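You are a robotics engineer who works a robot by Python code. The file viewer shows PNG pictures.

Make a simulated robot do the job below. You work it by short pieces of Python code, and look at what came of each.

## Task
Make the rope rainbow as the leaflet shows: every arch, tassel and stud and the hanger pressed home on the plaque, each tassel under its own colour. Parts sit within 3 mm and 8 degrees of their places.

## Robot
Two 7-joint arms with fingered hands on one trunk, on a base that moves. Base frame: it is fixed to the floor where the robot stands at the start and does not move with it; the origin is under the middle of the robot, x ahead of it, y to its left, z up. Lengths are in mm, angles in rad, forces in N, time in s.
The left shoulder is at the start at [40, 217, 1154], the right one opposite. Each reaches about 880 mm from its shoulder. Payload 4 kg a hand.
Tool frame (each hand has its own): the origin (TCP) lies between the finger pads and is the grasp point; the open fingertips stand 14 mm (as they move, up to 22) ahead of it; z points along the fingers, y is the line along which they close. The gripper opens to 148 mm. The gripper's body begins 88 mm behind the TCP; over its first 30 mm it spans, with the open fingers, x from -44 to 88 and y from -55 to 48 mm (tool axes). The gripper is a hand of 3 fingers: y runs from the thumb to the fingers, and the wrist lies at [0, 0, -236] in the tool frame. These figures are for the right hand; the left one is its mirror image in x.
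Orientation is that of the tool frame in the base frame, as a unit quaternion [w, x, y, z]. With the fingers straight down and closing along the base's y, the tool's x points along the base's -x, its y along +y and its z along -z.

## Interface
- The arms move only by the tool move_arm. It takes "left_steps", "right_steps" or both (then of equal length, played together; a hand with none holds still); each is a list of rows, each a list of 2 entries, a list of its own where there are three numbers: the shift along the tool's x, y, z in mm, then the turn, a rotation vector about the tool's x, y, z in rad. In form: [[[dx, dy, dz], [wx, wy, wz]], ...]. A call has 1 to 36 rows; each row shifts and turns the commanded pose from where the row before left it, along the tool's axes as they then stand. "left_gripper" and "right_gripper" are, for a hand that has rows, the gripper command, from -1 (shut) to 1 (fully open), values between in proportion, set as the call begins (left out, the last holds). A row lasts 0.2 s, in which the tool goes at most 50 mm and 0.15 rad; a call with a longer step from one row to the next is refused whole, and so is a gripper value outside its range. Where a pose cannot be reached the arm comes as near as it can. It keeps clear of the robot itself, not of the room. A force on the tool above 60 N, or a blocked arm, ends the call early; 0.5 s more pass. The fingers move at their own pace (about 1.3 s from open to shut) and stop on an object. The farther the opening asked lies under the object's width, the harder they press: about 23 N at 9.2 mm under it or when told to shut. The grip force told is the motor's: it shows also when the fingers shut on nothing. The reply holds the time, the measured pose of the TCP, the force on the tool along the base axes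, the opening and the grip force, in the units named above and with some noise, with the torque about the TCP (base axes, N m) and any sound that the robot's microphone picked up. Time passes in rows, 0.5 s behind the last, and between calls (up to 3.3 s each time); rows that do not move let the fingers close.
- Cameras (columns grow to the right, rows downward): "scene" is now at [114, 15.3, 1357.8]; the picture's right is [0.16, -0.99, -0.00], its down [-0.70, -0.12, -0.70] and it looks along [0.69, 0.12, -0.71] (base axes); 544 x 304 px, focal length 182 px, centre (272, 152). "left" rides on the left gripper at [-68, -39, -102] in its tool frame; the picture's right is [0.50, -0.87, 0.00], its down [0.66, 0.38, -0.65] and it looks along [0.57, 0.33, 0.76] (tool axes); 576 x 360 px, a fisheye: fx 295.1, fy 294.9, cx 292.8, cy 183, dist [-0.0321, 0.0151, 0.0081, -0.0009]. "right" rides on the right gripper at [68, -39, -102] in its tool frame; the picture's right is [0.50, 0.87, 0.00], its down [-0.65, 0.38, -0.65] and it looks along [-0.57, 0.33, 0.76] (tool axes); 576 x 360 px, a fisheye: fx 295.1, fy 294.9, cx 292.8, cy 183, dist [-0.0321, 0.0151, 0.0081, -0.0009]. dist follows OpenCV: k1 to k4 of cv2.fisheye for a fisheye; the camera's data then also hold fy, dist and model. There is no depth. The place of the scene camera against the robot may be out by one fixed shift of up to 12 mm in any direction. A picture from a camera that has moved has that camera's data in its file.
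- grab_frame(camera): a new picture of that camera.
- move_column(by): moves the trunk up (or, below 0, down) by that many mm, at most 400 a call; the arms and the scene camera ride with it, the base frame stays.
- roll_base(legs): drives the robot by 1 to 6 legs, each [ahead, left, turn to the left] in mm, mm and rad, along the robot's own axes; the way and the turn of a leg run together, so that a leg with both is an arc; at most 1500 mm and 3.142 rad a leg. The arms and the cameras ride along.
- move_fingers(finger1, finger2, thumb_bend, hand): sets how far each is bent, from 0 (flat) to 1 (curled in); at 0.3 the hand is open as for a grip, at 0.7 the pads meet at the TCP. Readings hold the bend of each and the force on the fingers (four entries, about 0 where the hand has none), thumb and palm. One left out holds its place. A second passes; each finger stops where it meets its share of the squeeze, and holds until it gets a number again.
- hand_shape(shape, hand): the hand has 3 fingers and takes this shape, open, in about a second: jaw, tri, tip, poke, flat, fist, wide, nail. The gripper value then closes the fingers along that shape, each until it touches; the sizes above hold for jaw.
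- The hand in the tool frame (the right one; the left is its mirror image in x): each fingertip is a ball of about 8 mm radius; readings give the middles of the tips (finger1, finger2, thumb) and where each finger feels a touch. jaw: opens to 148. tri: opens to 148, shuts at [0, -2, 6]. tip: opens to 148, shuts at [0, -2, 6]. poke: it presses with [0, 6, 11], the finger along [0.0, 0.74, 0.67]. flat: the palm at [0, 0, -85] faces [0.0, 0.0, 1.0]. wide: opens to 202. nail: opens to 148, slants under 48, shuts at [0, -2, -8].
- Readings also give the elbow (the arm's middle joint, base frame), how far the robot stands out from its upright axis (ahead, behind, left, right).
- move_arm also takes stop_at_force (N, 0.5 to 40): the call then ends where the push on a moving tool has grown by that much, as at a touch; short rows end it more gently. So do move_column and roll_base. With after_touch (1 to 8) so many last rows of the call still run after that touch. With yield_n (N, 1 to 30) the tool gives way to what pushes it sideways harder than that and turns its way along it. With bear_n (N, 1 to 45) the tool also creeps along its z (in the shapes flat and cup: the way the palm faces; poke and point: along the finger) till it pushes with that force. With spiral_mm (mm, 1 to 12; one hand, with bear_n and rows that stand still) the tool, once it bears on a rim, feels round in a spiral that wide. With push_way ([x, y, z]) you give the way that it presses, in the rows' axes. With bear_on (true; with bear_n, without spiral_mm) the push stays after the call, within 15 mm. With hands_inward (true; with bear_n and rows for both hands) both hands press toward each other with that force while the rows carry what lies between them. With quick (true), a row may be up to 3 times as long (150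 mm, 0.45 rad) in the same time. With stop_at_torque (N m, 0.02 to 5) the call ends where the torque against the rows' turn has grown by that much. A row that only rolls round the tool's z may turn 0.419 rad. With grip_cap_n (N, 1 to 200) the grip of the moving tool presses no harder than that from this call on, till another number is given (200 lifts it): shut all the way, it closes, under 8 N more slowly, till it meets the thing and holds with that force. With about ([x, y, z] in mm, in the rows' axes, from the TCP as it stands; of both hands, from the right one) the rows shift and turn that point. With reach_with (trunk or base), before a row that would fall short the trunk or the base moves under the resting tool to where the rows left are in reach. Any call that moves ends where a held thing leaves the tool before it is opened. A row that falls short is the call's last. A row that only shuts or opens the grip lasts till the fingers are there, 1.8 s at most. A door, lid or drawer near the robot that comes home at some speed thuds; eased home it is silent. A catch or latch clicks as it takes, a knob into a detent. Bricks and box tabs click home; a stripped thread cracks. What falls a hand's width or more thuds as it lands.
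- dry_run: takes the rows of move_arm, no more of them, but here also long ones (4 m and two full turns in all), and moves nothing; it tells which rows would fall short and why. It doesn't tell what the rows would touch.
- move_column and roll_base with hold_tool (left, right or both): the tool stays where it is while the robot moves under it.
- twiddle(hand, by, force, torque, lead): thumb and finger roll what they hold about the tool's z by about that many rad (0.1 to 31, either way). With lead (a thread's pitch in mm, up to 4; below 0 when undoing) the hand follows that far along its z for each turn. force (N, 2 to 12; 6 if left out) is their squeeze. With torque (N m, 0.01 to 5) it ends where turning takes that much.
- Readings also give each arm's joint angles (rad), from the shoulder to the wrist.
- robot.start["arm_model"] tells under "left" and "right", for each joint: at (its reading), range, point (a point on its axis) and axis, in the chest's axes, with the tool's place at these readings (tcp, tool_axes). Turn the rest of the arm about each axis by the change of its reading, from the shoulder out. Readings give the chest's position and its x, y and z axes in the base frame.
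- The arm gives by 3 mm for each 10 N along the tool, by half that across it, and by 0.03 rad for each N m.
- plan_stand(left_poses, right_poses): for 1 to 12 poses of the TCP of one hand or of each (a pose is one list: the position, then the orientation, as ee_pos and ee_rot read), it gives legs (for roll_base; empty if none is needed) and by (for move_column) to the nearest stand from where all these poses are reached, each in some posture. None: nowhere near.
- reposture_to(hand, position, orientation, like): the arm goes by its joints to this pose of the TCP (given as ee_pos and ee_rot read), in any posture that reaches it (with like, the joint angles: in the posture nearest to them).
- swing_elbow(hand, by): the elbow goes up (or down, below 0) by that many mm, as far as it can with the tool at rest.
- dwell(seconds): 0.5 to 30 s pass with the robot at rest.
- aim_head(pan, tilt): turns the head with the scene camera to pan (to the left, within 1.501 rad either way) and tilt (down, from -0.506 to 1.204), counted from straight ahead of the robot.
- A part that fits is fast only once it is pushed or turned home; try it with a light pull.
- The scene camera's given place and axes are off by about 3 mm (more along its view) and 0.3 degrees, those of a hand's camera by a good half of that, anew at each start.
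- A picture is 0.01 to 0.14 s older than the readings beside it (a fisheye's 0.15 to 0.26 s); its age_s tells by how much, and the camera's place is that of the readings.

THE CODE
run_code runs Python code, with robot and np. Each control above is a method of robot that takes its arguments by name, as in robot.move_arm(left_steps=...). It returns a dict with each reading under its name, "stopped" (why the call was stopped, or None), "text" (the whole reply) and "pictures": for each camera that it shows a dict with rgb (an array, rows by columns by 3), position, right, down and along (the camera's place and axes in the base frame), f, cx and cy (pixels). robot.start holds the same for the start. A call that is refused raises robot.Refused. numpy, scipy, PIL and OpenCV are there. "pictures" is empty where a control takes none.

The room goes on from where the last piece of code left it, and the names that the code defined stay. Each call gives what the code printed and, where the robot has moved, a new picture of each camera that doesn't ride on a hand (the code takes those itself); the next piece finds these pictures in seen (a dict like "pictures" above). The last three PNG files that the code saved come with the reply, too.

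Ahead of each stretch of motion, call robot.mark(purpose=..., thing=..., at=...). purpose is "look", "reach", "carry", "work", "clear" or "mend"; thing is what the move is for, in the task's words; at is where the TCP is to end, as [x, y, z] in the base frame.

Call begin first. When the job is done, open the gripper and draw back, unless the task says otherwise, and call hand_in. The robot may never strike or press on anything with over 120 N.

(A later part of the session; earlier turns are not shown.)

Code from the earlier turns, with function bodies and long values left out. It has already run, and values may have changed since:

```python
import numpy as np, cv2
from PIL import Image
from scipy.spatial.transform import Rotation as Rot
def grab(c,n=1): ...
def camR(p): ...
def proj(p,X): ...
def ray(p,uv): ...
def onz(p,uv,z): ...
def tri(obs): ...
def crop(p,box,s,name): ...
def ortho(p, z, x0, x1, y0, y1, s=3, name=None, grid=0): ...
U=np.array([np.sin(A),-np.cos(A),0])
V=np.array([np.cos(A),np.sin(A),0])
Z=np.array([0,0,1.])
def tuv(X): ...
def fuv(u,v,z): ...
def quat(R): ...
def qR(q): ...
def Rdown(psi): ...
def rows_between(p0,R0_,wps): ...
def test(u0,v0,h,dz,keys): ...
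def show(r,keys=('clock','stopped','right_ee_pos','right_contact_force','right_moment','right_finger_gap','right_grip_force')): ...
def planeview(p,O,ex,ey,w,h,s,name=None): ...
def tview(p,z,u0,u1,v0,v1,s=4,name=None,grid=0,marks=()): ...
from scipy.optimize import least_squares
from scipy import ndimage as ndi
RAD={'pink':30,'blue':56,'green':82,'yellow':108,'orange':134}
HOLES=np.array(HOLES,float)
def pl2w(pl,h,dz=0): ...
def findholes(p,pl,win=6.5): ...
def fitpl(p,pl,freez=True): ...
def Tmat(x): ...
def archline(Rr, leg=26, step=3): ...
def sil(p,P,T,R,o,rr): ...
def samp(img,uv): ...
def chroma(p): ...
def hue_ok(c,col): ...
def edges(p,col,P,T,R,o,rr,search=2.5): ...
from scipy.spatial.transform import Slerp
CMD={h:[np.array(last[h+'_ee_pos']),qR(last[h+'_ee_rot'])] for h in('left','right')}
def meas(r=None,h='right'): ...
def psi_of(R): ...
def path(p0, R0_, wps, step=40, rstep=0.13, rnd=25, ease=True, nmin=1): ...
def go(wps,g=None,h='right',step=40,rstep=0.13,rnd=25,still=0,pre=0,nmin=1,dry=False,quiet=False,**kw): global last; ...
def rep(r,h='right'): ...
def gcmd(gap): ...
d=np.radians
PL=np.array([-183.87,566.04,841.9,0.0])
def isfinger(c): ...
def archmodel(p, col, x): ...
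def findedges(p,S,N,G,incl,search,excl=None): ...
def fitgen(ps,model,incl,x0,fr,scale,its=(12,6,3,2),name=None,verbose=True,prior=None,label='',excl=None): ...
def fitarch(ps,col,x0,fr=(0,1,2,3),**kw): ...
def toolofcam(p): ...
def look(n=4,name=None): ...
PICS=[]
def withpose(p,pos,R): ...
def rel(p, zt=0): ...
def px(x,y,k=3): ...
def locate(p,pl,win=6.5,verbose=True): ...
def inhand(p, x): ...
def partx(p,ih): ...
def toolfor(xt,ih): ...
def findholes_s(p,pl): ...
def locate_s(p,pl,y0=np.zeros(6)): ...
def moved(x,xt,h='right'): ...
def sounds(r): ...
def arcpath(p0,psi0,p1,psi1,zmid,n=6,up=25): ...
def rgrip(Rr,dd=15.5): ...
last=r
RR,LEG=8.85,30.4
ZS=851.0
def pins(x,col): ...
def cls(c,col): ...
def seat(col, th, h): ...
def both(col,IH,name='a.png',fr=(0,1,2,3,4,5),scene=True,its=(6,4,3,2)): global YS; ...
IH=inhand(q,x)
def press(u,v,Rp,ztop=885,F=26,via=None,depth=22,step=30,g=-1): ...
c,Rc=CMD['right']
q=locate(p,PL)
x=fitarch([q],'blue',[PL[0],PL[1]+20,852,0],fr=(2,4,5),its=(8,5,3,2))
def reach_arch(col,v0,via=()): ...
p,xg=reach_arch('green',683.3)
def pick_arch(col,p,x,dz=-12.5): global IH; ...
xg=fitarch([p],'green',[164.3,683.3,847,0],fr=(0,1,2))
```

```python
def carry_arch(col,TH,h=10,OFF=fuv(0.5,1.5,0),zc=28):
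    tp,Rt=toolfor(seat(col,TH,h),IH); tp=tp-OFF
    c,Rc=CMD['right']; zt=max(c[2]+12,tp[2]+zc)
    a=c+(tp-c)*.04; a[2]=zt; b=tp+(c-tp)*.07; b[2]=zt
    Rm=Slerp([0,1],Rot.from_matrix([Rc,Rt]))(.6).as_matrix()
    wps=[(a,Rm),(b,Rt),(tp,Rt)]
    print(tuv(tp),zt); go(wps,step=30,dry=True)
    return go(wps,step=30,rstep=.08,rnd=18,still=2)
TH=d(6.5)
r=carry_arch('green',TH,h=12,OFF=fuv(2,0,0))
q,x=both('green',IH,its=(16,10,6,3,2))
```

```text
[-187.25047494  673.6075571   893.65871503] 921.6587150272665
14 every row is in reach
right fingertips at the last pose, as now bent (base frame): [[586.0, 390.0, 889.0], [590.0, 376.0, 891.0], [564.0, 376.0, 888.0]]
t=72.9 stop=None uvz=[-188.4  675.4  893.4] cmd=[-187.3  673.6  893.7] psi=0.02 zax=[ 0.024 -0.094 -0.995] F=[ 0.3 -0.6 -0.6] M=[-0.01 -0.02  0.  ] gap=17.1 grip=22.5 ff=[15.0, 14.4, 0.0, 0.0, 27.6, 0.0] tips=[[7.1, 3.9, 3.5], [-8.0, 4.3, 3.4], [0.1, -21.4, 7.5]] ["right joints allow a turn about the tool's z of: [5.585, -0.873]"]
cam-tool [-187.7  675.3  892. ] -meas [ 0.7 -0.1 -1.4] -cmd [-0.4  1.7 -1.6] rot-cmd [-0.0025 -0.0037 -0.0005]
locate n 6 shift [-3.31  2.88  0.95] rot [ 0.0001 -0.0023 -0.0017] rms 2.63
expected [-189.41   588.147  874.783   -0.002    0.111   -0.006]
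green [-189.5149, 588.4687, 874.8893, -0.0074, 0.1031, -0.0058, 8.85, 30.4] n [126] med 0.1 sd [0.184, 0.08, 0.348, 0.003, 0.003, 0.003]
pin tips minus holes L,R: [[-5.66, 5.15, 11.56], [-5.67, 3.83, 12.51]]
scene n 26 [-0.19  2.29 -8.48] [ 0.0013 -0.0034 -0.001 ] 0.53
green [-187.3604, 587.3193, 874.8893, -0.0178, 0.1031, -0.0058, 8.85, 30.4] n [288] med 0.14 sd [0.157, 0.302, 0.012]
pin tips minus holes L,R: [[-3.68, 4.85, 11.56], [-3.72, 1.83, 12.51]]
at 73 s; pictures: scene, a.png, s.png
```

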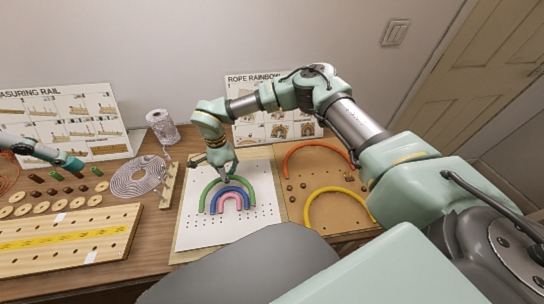

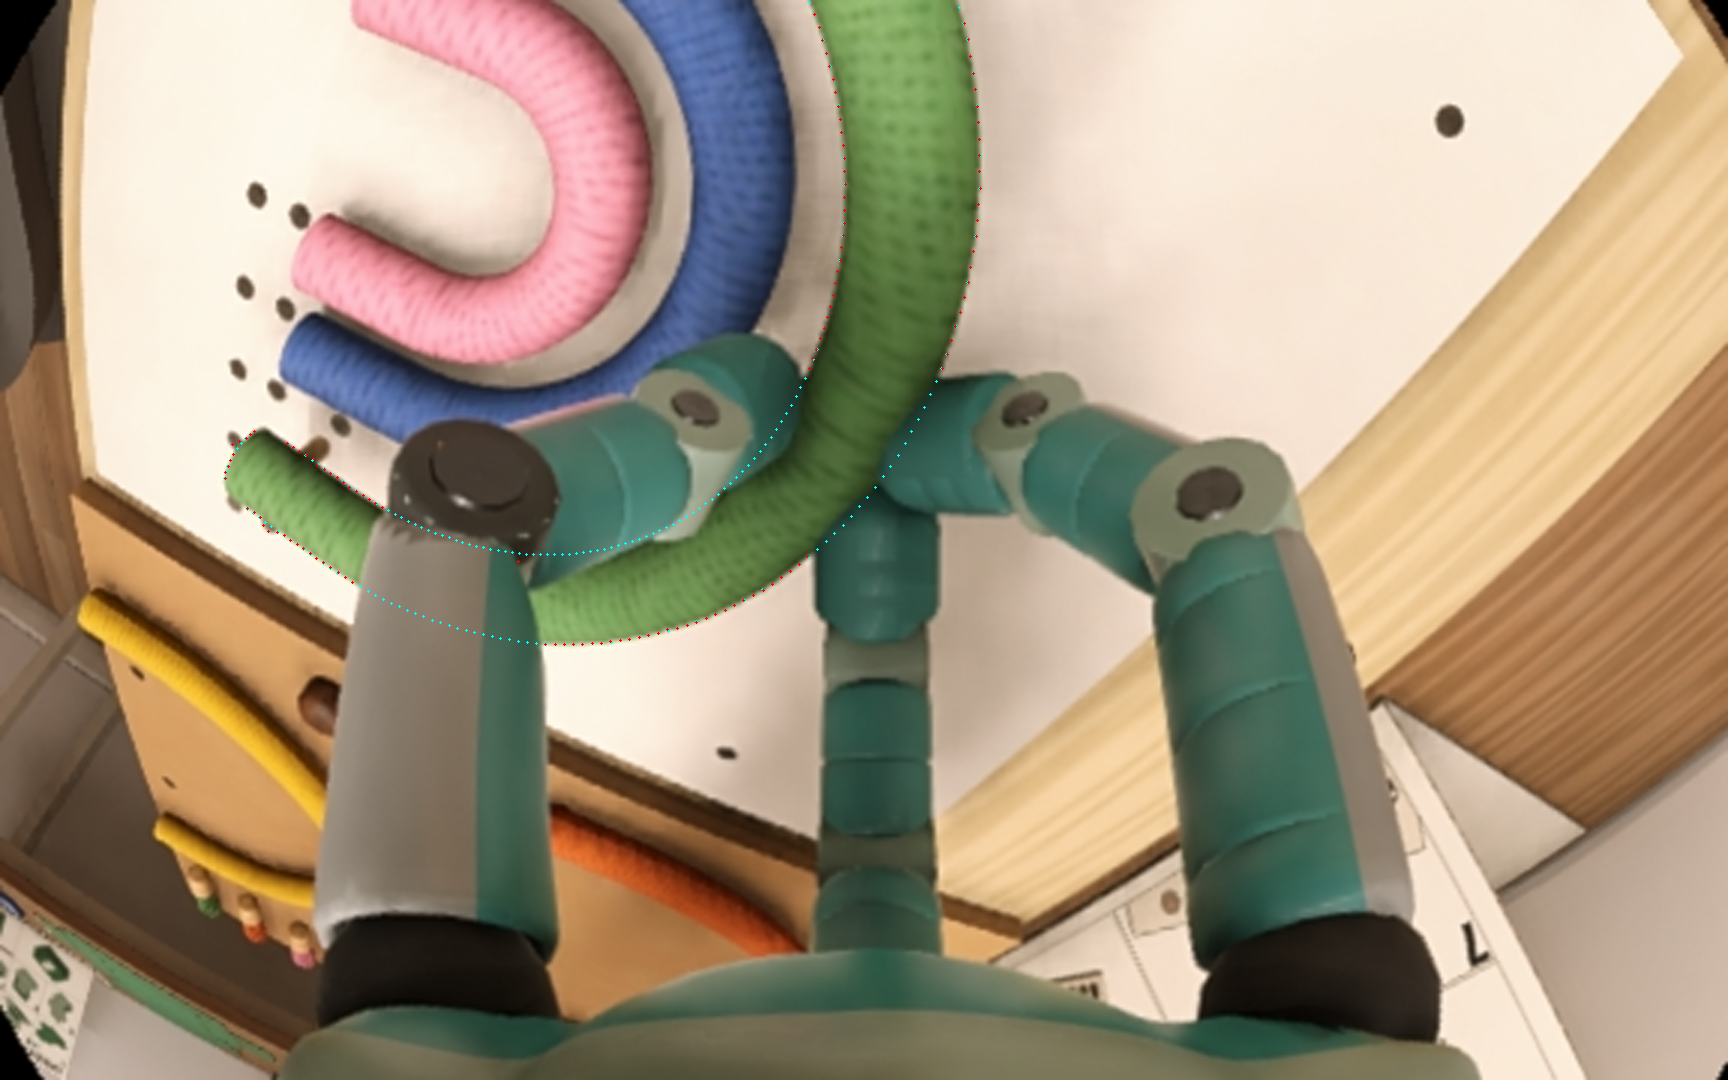

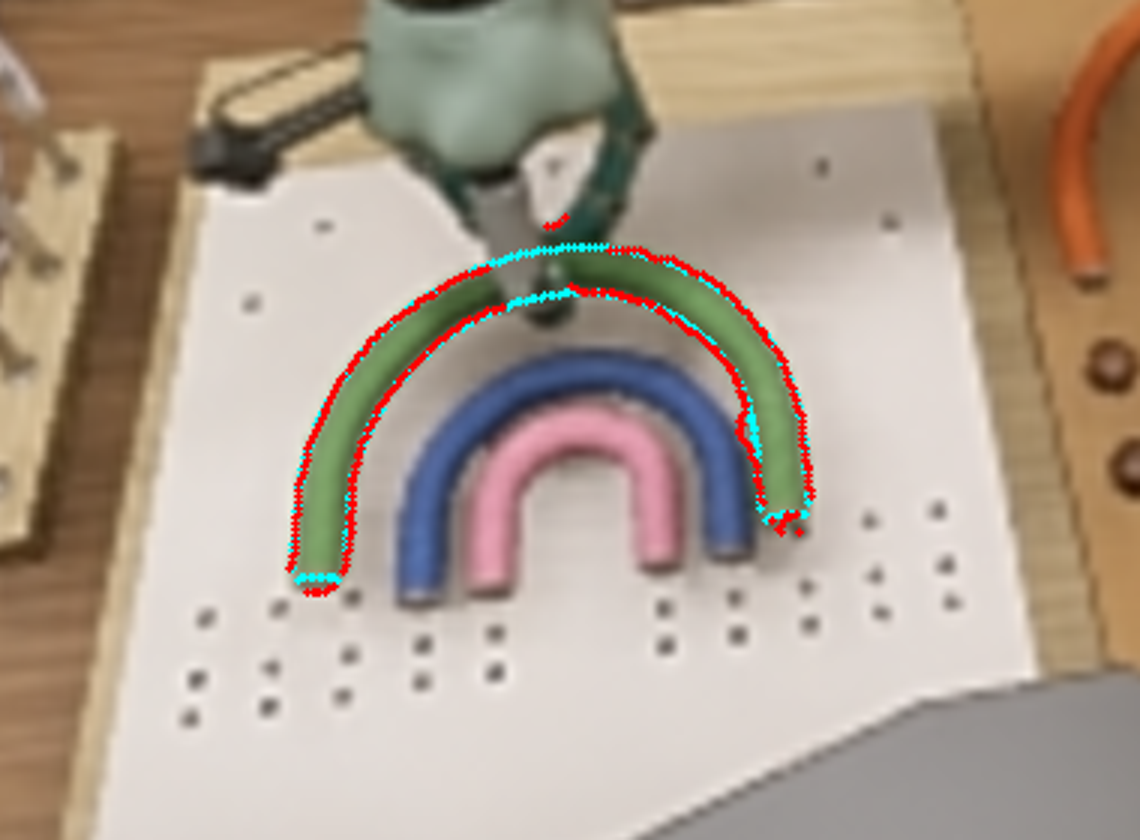

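```python
SEATED=['pink','blue']
def campose(p,y):
    q=dict(p); q['position']=p['position']+y[:3]; C=Rot.from_rotvec(y[3:6]).as_matrix()@camR(p); q['right'],q['down'],q['along']=C.T; return q
_a=np.linspace(0,2*np.pi,16,endpoint=False)
def holeedges(q,hr=3.0):
    g=q['rgb'].astype(float); H,W=g.shape[:2]; out=[]
    for i,h in enumerate(HOLES):
        X=pl2w(PL,h)[0]
        if (X-q['position'])@q['along']<10: continue
        c=proj(q,X)[0]
        if not(5<c[0]<W-6 and 5<c[1]<H-6): continue
        Wp=X+hr*(np.cos(_a)[:,None]*U+np.sin(_a)[:,None]*V); S=proj(q,Wp)
        if np.linalg.norm(S-c,axis=1).min()<1.1: continue
        cc=samp(g,c[None])[0]
        if cc.mean()>150 or not(cc[0]>cc[1]>cc[2]*.98) or cc[0]>1.7*cc[1]: continue
        tg=np.roll(S,-1,0)-np.roll(S,1,0); nn=np.c_[tg[:,1],-tg[:,0]]; nn/=np.linalg.norm(nn,axis=1)[:,None]; nn*=np.sign(((S-c)*nn).sum(1))[:,None]
        loc=[]
        for k in range(len(S)):
            rin=min(2.2,(S[k]-c)@nn[k]); ts=np.linspace(-rin,2.4,21); pr=samp(g,S[k]+ts[:,None]*nn[k]); m=pr.mean(1)
            o=pr[-1]
            if m[-1]<max(110,1.6*m[0]) or o.min()<0.72*o.max() or o[1]>o[0] or m[-4]<.88*m[-1]: continue
            al=np.clip((m[-1]-m)/(m[-1]-m[0]),0,1); t=ts[0]+(al.sum()-.5)*(ts[1]-ts[0])
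            loc.append((Wp[k],X,S[k]+t*nn[k],nn[k],i))
        if len(loc)>=6: out+=loc
    return out
def locate(p,pl=None,win=5.2,verbose=True,y0=None,arches=True):
    # coarse: search the shift that best darkens the predicted hole centres
    g=ndi.gaussian_filter(p['rgb'].astype(float).mean(2),.8); dog=np.clip(ndi.gaussian_filter(g,4)-g,-5,60)*(ndi.maximum_filter(g,15)>140); H,W=g.shape
    Wh=pl2w(PL,HOLES); best=(-1,None)
    if y0 is None:
        for du in np.arange(-6,6.1,1.):
            for dv in np.arange(-6,6.1,1.):
                uv=proj(p,Wh-fuv(du,dv,.4)); ok=(uv[:,0]>2)&(uv[:,0]<W-3)&(uv[:,1]>2)&(uv[:,1]<H-3)
                sc=ndi.map_coordinates(dog,uv[ok].T[::-1],order=1).sum()
                if sc>best[0]: best=(sc,fuv(du,dv,.4))
        y=np.r_[best[1],0,0,0,0.]
    else: y=np.r_[y0,0.]
    for it,srch in enumerate((4,3,2,2)):
        q=campose(p,y); E=holeedges(q)
        AE=[]
        if arches:
            for col in SEATED:
                xa=np.array([PL[0],PL[1]+20,ZS,0,0,0,RR,LEG]); e=findedges(q,*archmodel(q,col,xa),lambda c:cls(c,col),srch)
                if len(e[0]): AE.append((col,xa,e))
        if E: Wp,Xc,uv,nn,ii=map(np.array,zip(*E))
        def res(y):
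            q=campose(p,y); out=[y[:3]/3,y[3:6]/.0018]
            if E: out.append((((proj(q,Wp)-uv)*nn).sum(1)+y[6])/.5)
            out.append([y[6]/.3])
            for col,xa,e in AE: out.append(((archmodel(q,col,xa)[0][e[0]]-e[1])*e[2]).sum(1)/2.0)
            return np.concatenate(out)
        s=least_squares(res,y,x_scale=[1,1,1,.002,.002,.002,1],loss='soft_l1'); y=s.x
    sd=np.sqrt(np.diag(np.linalg.inv(s.jac.T@s.jac)))
    if verbose: print('locate holes',len(set(ii)) if E else 0,'arch pts',[len(a[2][0]) for a in AE],'shift',tuv(y[:3]).round(2),'rot',tuv(y[3:6]).round(4),'sd',sd[:3].round(2),'med px',(np.median(abs(s.fun[6:6+len(E)]))*.5).round(2) if E else None)
    return campose(p,y)
import time; t0=time.time()
p=PICS[-1]; q=locate(p); locate(p,arches=False); print(time.time()-t0)
x=fitarch([q],'green',partx(q,IH),fr=(0,1,2,3,4,5)); P=pins(x,'green')
print(proj(q,fuv(*P[1]))*3+1.5)
```

```text
locate holes 11 arch pts [136, 138] shift [-2.93  2.37  1.12] rot [ 0.002  -0.0005 -0.0009] sd [0.22 0.17 0.13] med px 0.09
locate holes 11 arch pts [] shift [-2.95  2.47  1.11] rot [ 0.0017 -0.0005 -0.001 ] sd [0.29 0.26 0.15] med px 0.1
1.0221269130706787
green [-189.3161, 588.2473, 874.8107, -0.0068, 0.105, -0.0039, 8.85, 30.4] n [126] med 0.1 sd [0.183, 0.08, 0.349, 0.003, 0.003, 0.004]
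pin tips minus holes L,R: [[-5.49, 4.9, 11.6], [-5.5, 3.71, 12.24]]
[[329.06351943 442.71978736]]
at 73 s; pictures: none, as the robot has not moved
```

```python
IH=inhand(q,x)
xe=x.copy(); xe[0]+=.5; xe[1]-=.2
r=go([moved(xe,seat('green',TH,2.5))],step=6,still=1)
q,x=both('green',IH)
```

```text
t=74.0 stop=None uvz=[-182.8  668.6  884.4] cmd=[-182.9  669.2  885.1] psi=0.36 zax=[ 0.019 -0.083 -0.996] F=[ 0.1 -0.  -1.1] M=[ 0.04 -0.   -0.02] gap=17.1 grip=22.4 ff=[15.1, 14.4, 0.0, 0.0, 27.6, 0.0] tips=[[7.1, 3.9, 3.5], [-8.0, 4.3, 3.4], [0.1, -21.4, 7.5]] ["right joints allow a turn about the tool's z of: [5.585, -0.873]"]
cam-tool [-181.4  670.1  883.9] -meas [ 1.4  1.4 -0.5] -cmd [ 1.4  0.9 -1.2] rot-cmd [ 0.001  -0.0018  0.0005]
locate holes 13 arch pts [134, 134] shift [-2.32  3.16  1.01] rot [-0.0004 -0.0009 -0.0005] sd [0.18 0.15 0.11] med px 0.08
expected [-181.744  583.829  865.644    0.001    0.115    0.001]
green [-181.8626, 583.7546, 866.1712, 0.0023, 0.1125, 0.0073, 8.85, 30.4] n [125] med 0.11 sd [0.186, 0.084, 0.391, 0.003, 0.004, 0.004]
pin tips minus holes L,R: [[1.91, -0.28, 3.74], [1.91, 0.23, 2.55]]
scene n 28 [-0.31  1.88 -8.73] [ 0.0023 -0.0036 -0.001 ] 0.56
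green [-180.3714, 581.3224, 866.1712, -0.0545, 0.1125, 0.0073, 8.85, 30.4] n [282] med 0.13 sd [0.168, 0.265, 0.014]
pin tips minus holes L,R: [[2.51, 1.98, 3.74], [2.27, -6.82, 2.55]]
at 74 s; pictures: scene, a.png, s.png
```

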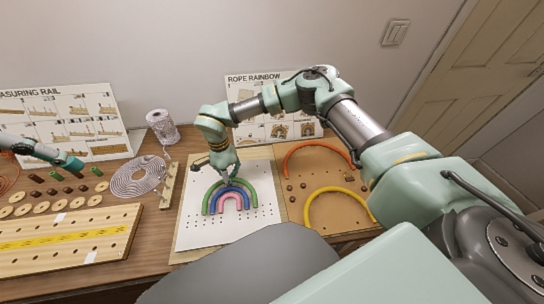

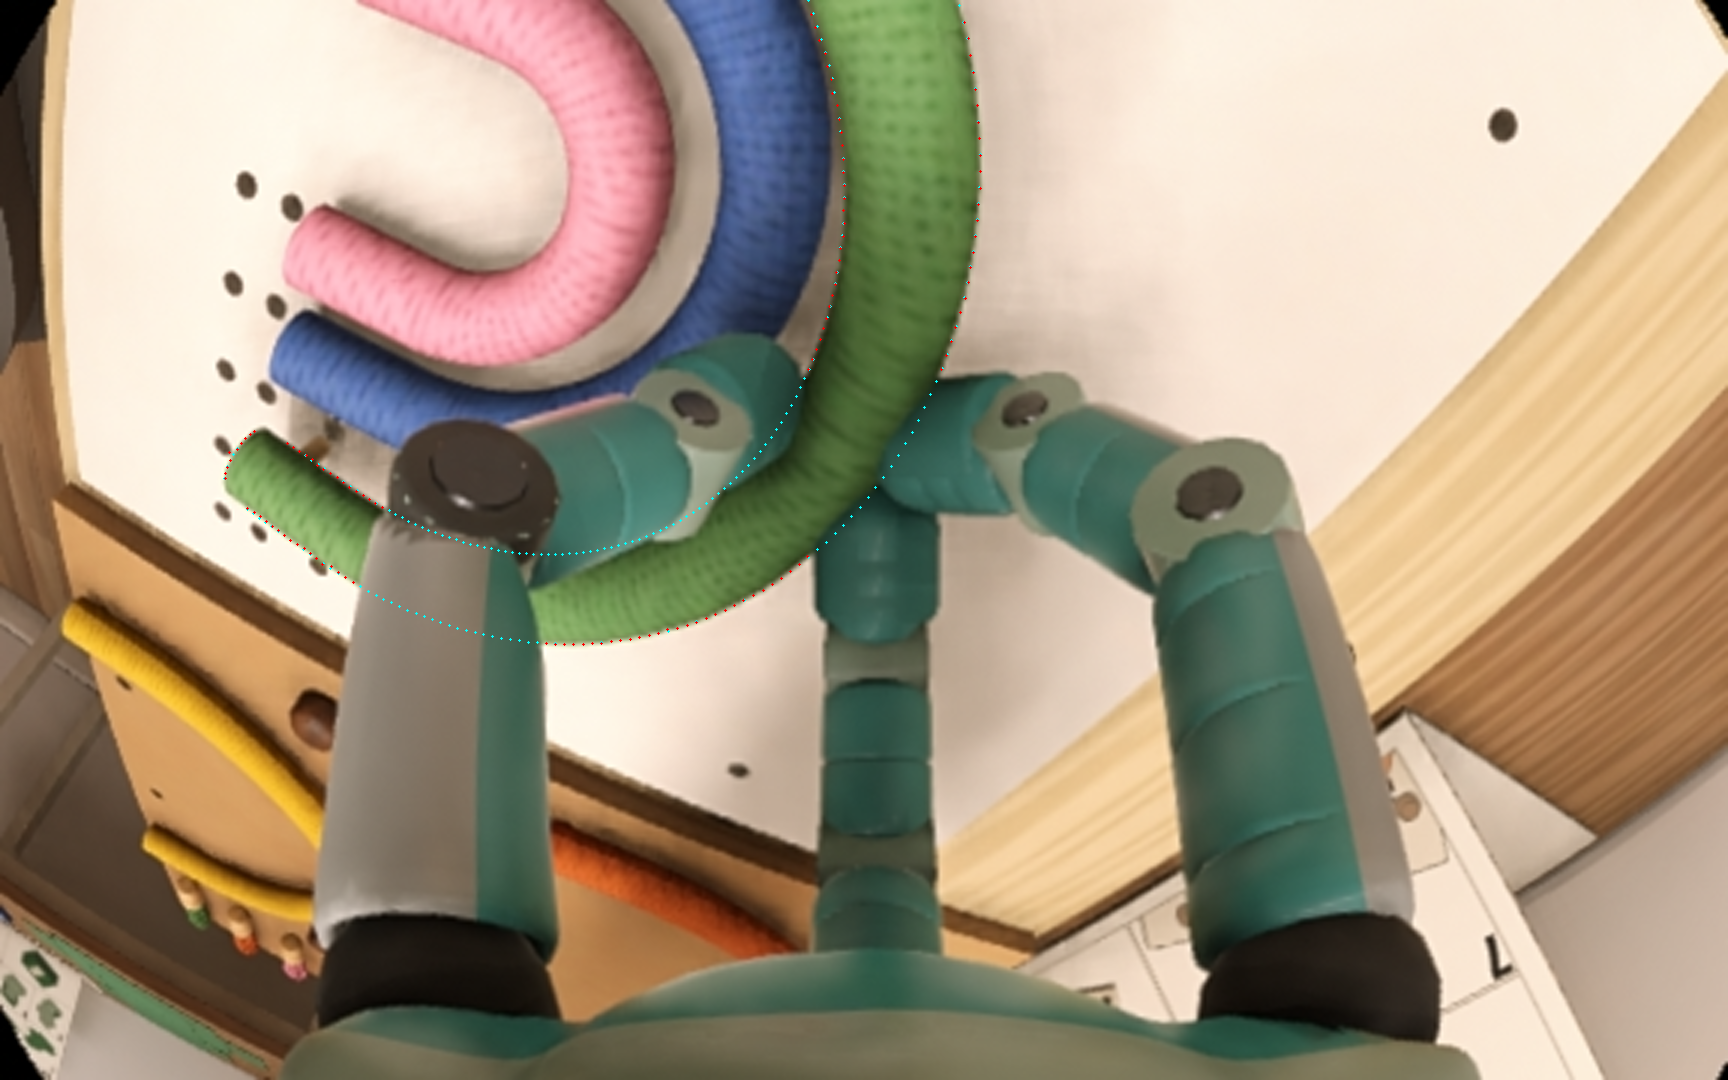

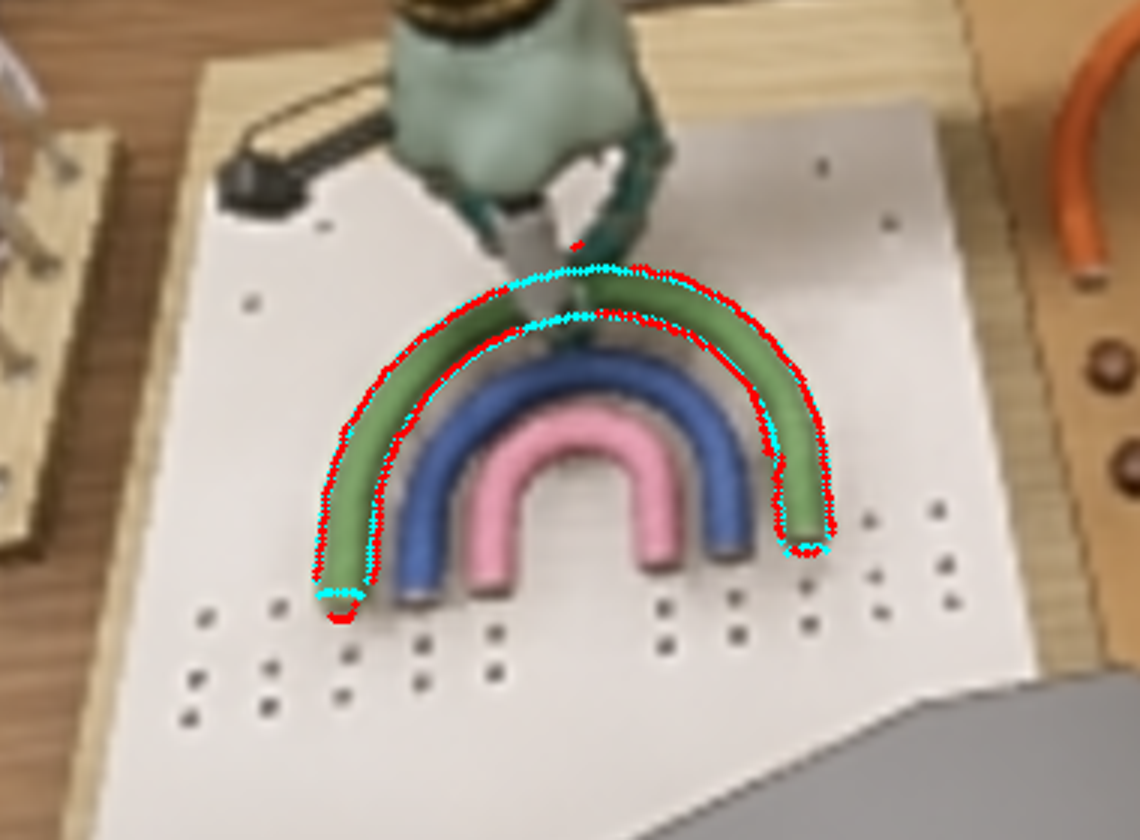

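```python
IH=inhand(q,x)
c,Rc=CMD['right']
p1=c+fuv(-1.9,0,-1.5)
r=go([(p1,Rc),(p1+fuv(0,.6,-8.7),Rc)],step=2.5,rnd=0,stop_at_force=4)
print(r.get('right_touch'))
q,x=both('green',IH,scene=False)
```

```text
t=75.7 stop=None uvz=[-182.4  669.4  875.5] cmd=[-184.8  669.8  874.9] psi=0.36 zax=[ 0.017 -0.084 -0.996] F=[-1.6  1.8  0.4] M=[-0.1   0.01  0.01] gap=17.2 grip=22.6 ff=[16.0, 15.3, 0.1, 0.0, 28.1, 0.0] tips=[[7.7, 4.8, 2.8], [-7.9, 5.6, 3.1], [0.1, -21.4, 7.5]] ["right joints allow a turn about the tool's z of: [5.585, -0.873]"]
[[7.6, 0.4, 3.6], [-6.2, 0.6, 3.8], [0.7, -16.3, 6.4]]
cam-tool [-182.9  669.5  874.9] -meas [-0.6  0.  -0.6] -cmd [ 1.8 -0.3  0. ] rot-cmd [-0.0007 -0.0012 -0.0008]
locate holes 12 arch pts [127, 111] shift [-1.71  3.95  1.27] rot [ 0.0011 -0.0001  0.0004] sd [0.18 0.13 0.11] med px 0.09
expected [-182.933  584.131  857.446    0.002    0.112    0.009]
green [-183.1668, 584.0183, 861.7266, 0.0052, 0.0608, 0.0038, 8.85, 30.4] n [122] med 0.11 sd [0.181, 0.093, 0.342, 0.003, 0.003, 0.004]
pin tips minus holes L,R: [[0.73, -1.28, -0.04], [0.73, -0.38, -0.67]]
at 76 s; pictures: scene, a.png
```

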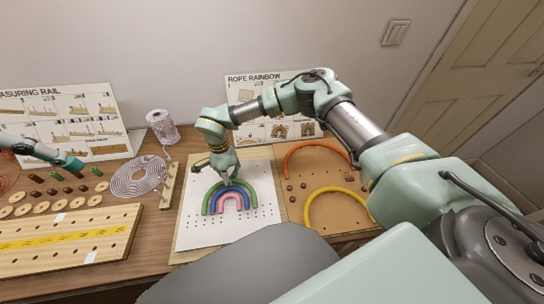

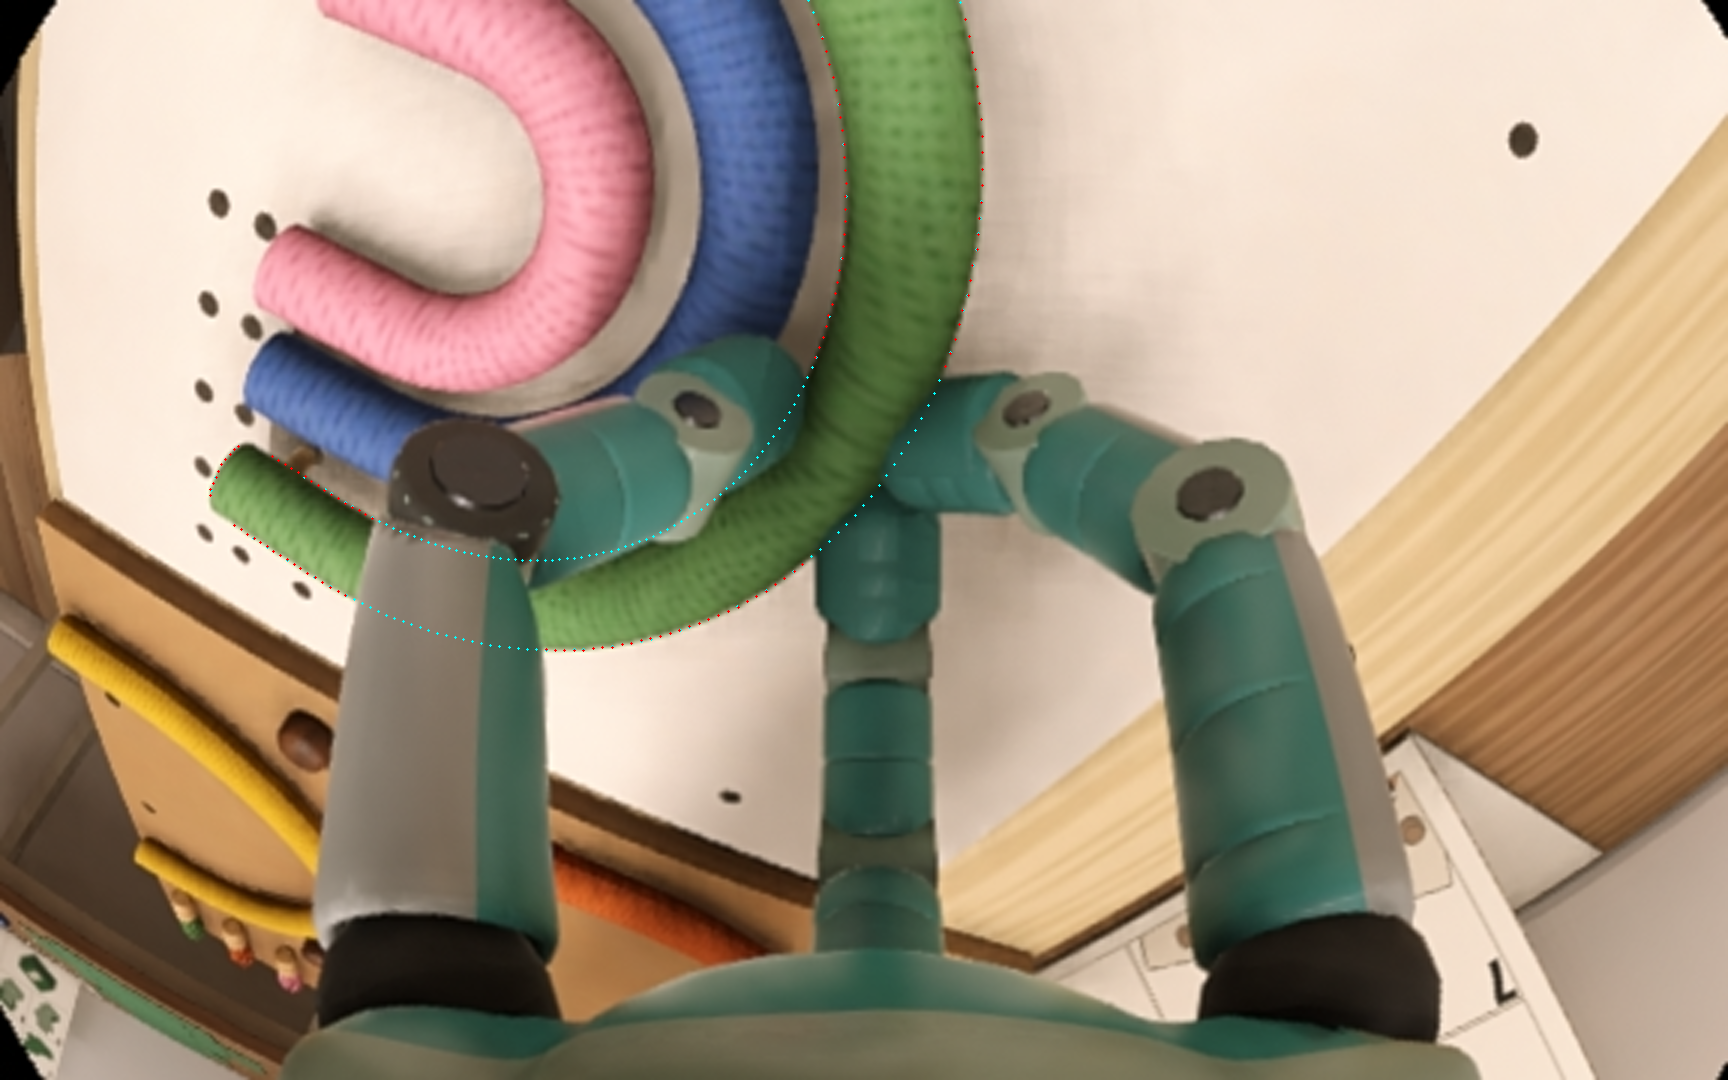

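```python
IH=inhand(q,x)
xs=seat('green',x[4],-0.5); xs[5]=x[5]
w1=moved(x,xs+[-.15,.1,0,0,0,0])
xs2=seat('green',.112,-6); xs2[5]=x[5]
w2=moved(x,xs2+[-.15,.1,0,0,0,0])
print(tuv(CMD['right'][0]),tuv(w1[0]),tuv(w2[0]))
r=go([w1,w2],step=1,rstep=.015,rnd=0,stop_at_force=5,still=0)
q,x=both('green',IH,scene=False)
```

```text
[-184.75024576  669.76783307  874.90765352] [-185.15497344  670.70597528  874.76050123] [-185.15497344  668.86017383  874.57211032]
t=77.4 stop=None uvz=[-184.1  667.6  874.9] cmd=[-185.2  668.9  874.6] psi=359.87 zax=[ 0.019 -0.04  -0.999] F=[-1.   4.2  0.9] M=[-0.1   0.04  0.06] gap=17.5 grip=21.9 ff=[16.5, 15.9, 0.0, 0.1, 27.9, 0.0] tips=[[7.7, 4.8, 2.8], [-8.1, 6.2, 1.7], [-0.2, -20.3, 5.6]] ["right joints allow a turn about the tool's z of: [5.411, -1.047]"]
cam-tool [-183.4  670.4  875. ] -meas [0.8 2.8 0.1] -cmd [1.8 1.5 0.4] rot-cmd [-0.0071 -0.0027 -0.0009]
locate holes 12 arch pts [134, 106] shift [-2.12  1.95 -0.17] rot [ 0.0015 -0.0005 -0.0019] sd [0.18 0.13 0.1 ] med px 0.09
expected [-184.51   583.546  856.391   -0.002    0.106    0.002]
green [-183.5761, 583.6811, 861.5062, 0.0121, 0.0468, 0.0033, 8.85, 30.4] n [122] med 0.1 sd [0.197, 0.118, 0.325, 0.003, 0.003, 0.003]
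pin tips minus holes L,R: [[0.47, -2.45, -0.04], [0.45, -0.45, -0.58]]
at 77 s; pictures: scene, a.png
```

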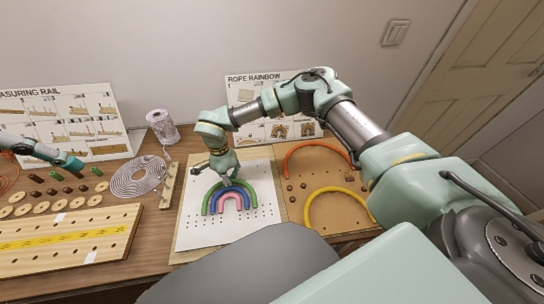

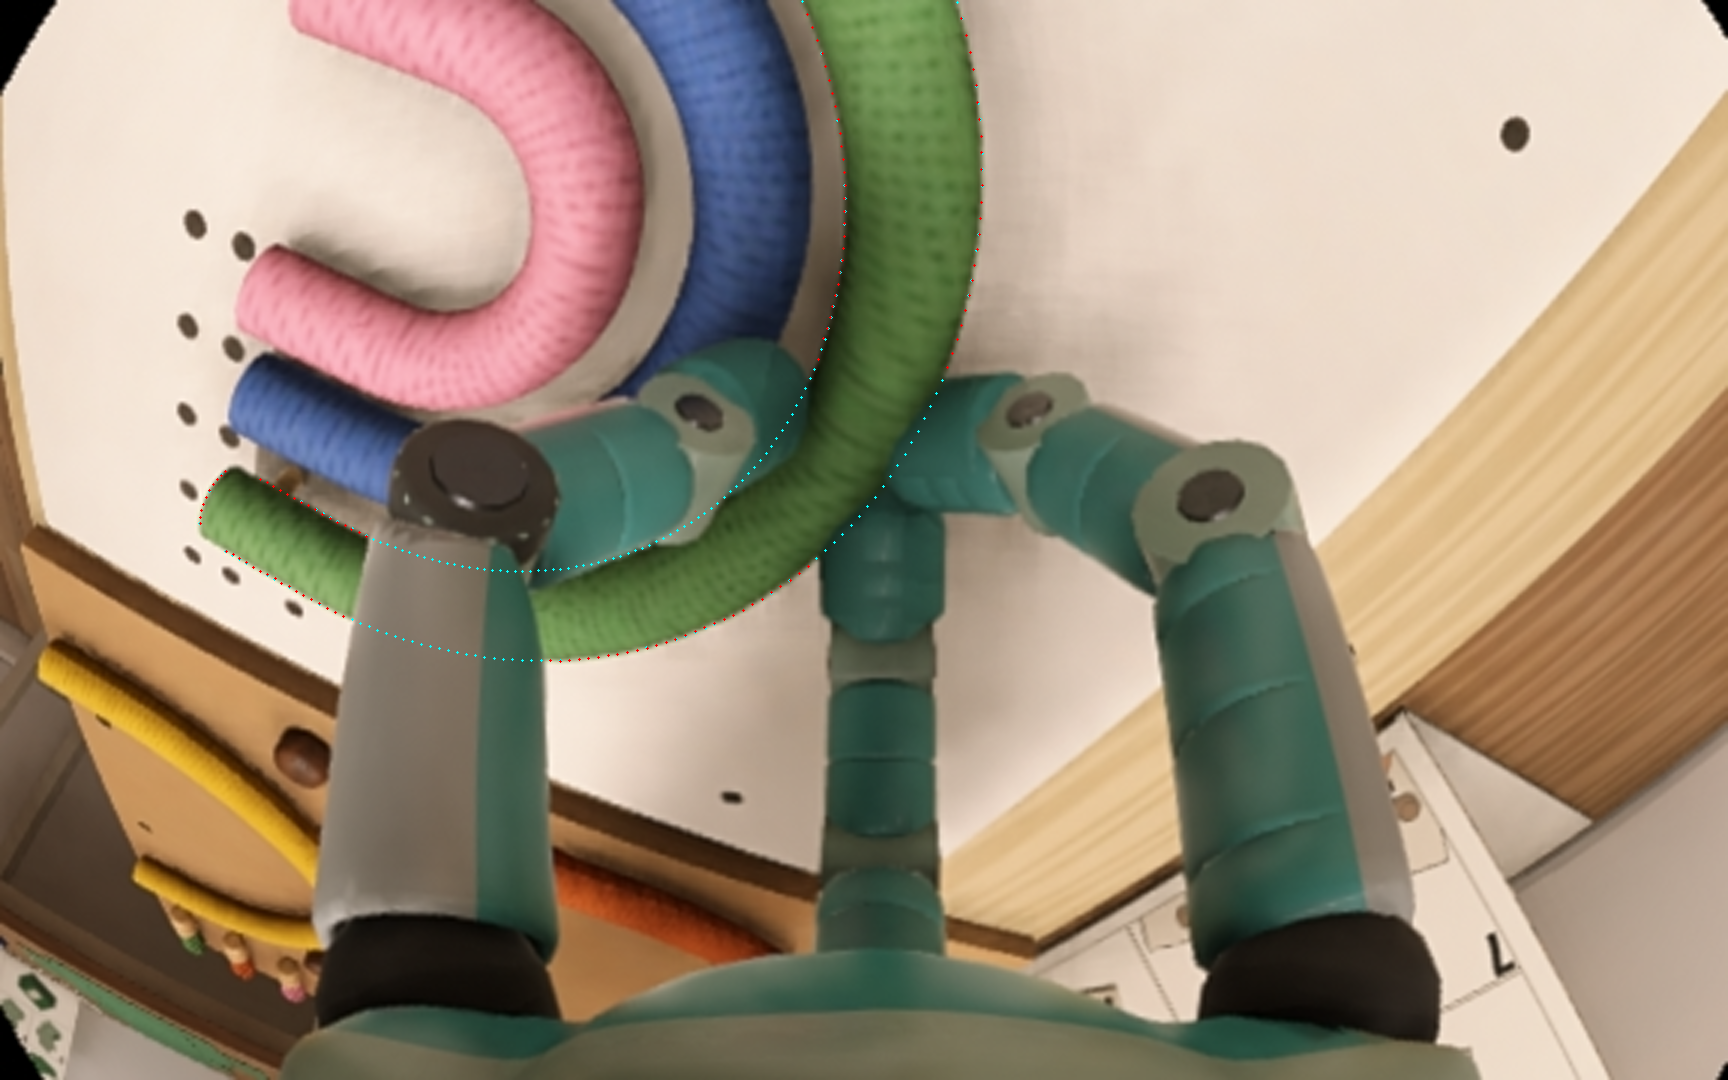

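```python
IH=inhand(q,x)
c,Rc=CMD['right']
Rn=Rot.from_rotvec([0,0,-.013]).as_matrix()@Rc
r=go([(c+fuv(0.8,3.0,.2),Rn)],step=1.2,rnd=0,still=1)
q,x=both('green',IH,scene=False,its=(12,8,4,3,2))
```

```text
t=78.5 stop=None uvz=[-183.3  668.7  874.2] cmd=[-184.4  671.9  874.8] psi=359.46 zax=[ 0.02  -0.042 -0.999] F=[-2.5 -3.6  0.2] M=[-0.05  0.01 -0.03] gap=17.5 grip=22.0 ff=[14.3, 13.7, 0.0, 0.0, 31.5, 0.0] tips=[[7.7, 4.8, 2.8], [-7.2, 6.0, 3.0], [-0.2, -20.3, 5.6]] ["right joints allow a turn about the tool's z of: [5.411, -1.047]"]
cam-tool [-182.7  671.1  875.3] -meas [0.6 2.4 1.1] -cmd [ 1.6 -0.8  0.5] rot-cmd [-0.011  -0.0091  0.0007]
locate holes 12 arch pts [134, 106] shift [-1.62  0.81 -0.52] rot [ 0.0024  0.0028 -0.0004] sd [0.18 0.13 0.1 ] med px 0.1
expected [-183.69   583.43   861.54     0.002    0.044    0.   ]
green [-184.3868, 583.3019, 859.7389, -0.006, 0.0645, -0.0238, 8.85, 30.4] n [123] med 0.1 sd [0.181, 0.1, 0.331, 0.003, 0.003, 0.004]
pin tips minus holes L,R: [[-0.15, -0.86, -4.36], [-0.2, -2.09, -0.45]]
at 79 s; pictures: scene, a.png
```

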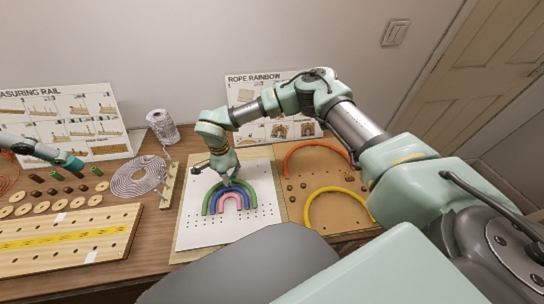

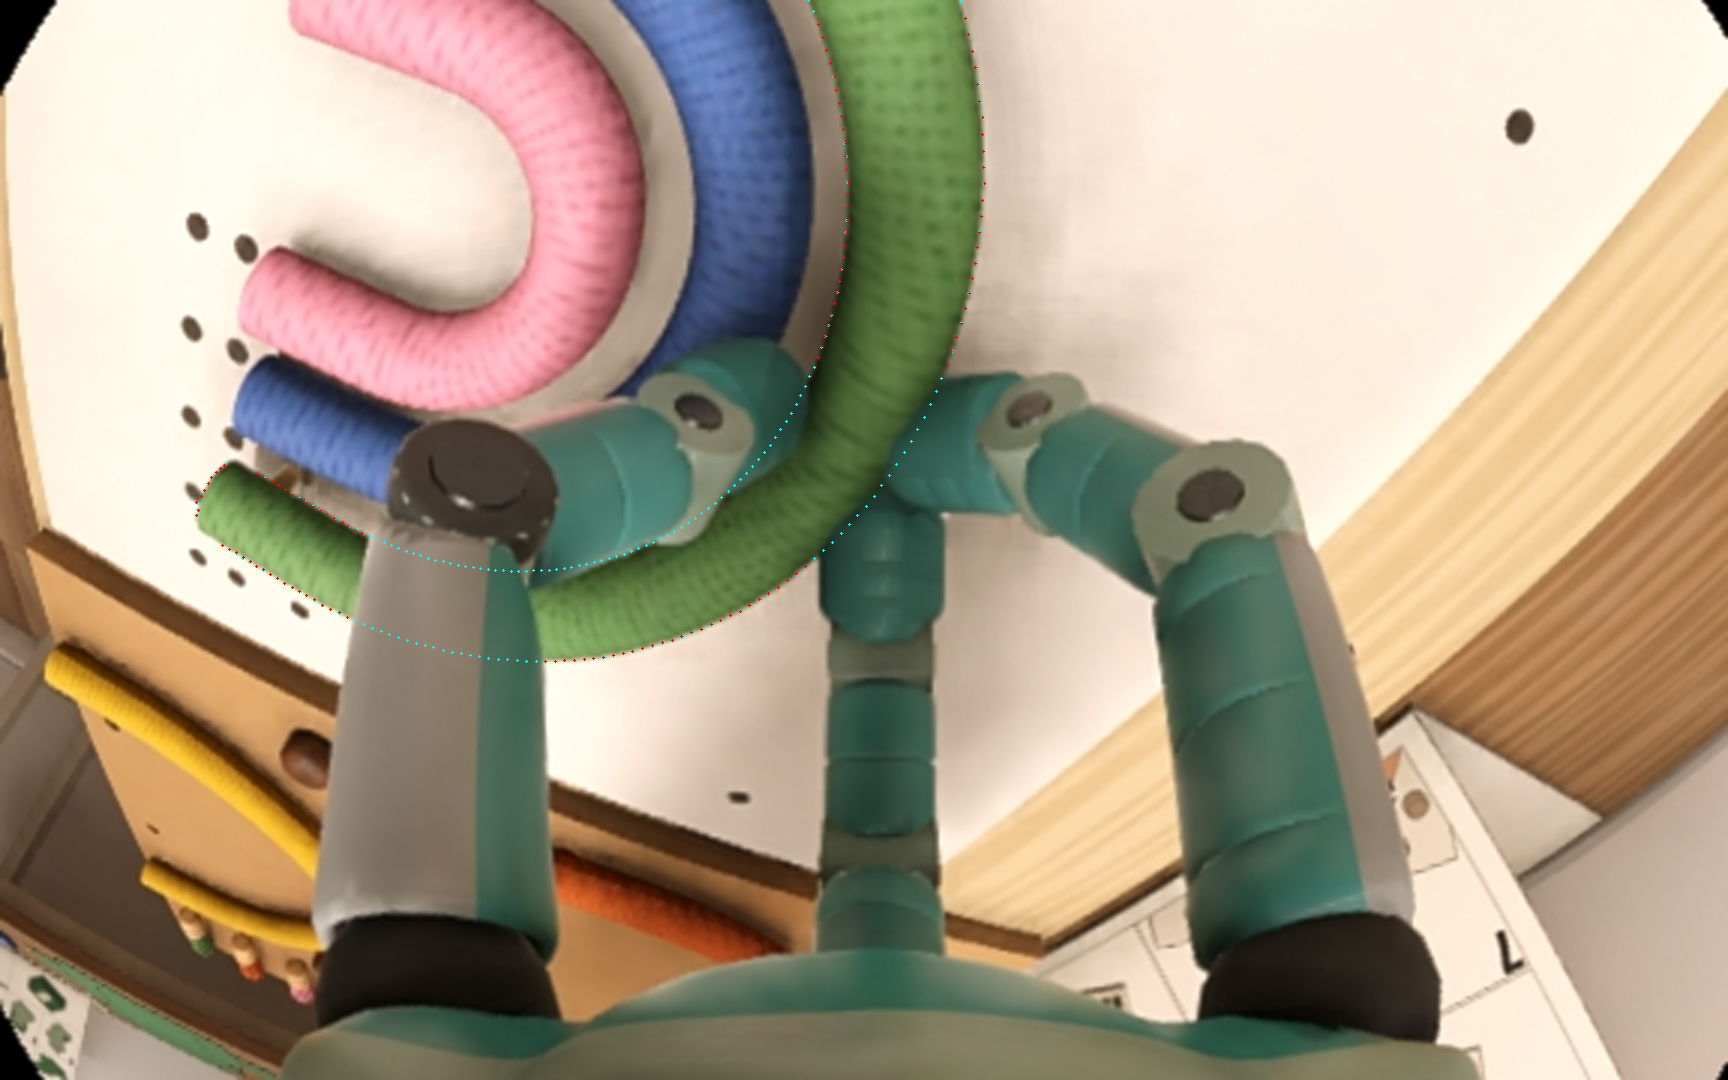

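```python
ims=[]
for p in PICS[-4:]:
    q_=locate(p,verbose=False); c=proj(q_,pl2w(PL,[82,0]))[0]
    x0,y0=int(c[0])-22,int(c[1])-18; k=18
    im=cv2.resize(p['rgb'][y0:y0+36,x0:x0+40],None,fx=k,fy=k,interpolation=cv2.INTER_CUBIC)
    im=np.clip((im/255.)**.7*290,0,255).astype(np.uint8)
    def P_(X): u=(proj(q_,X)[0]-[x0,y0]+.5)*k; return int(u[0]),int(u[1])
    X=pl2w(PL,[82,0])[0]
    for a in np.linspace(0,6.28,24): cv2.circle(im,P_(X+3*(np.cos(a)*U+np.sin(a)*V)),2,(0,255,255),-1)
    cv2.arrowedLine(im,P_(X+6*V),P_(X+10*V),(255,0,0),2); cv2.arrowedLine(im,P_(X+6*V),P_(X+6*V+4*U),(0,255,0),2)
    xx=fitarch([q_],'green',partx(q_,IH),fr=(0,1,2,3,4,5),its=(16,10,6,3,2),verbose=False); R,o=Tmat(xx[:6])
    for zz in(-19,-14,-9):
        for a in np.linspace(0,6.28,12): cv2.circle(im,P_(o+R@[82+2.4*np.cos(a),-20+2.4*np.sin(a),zz]),2,(255,0,255),-1)
    ims.append(im)
Image.fromarray(np.vstack([np.hstack(ims[:2]),np.hstack(ims[2:])])).save('a.png')
print(last.get('right_touch'))
```

```text
[[6.9, 0.7, 4.5], [-6.3, 0.5, 4.2], [0.9, -15.6, 6.5]]
at 79 s; pictures: a.png
```

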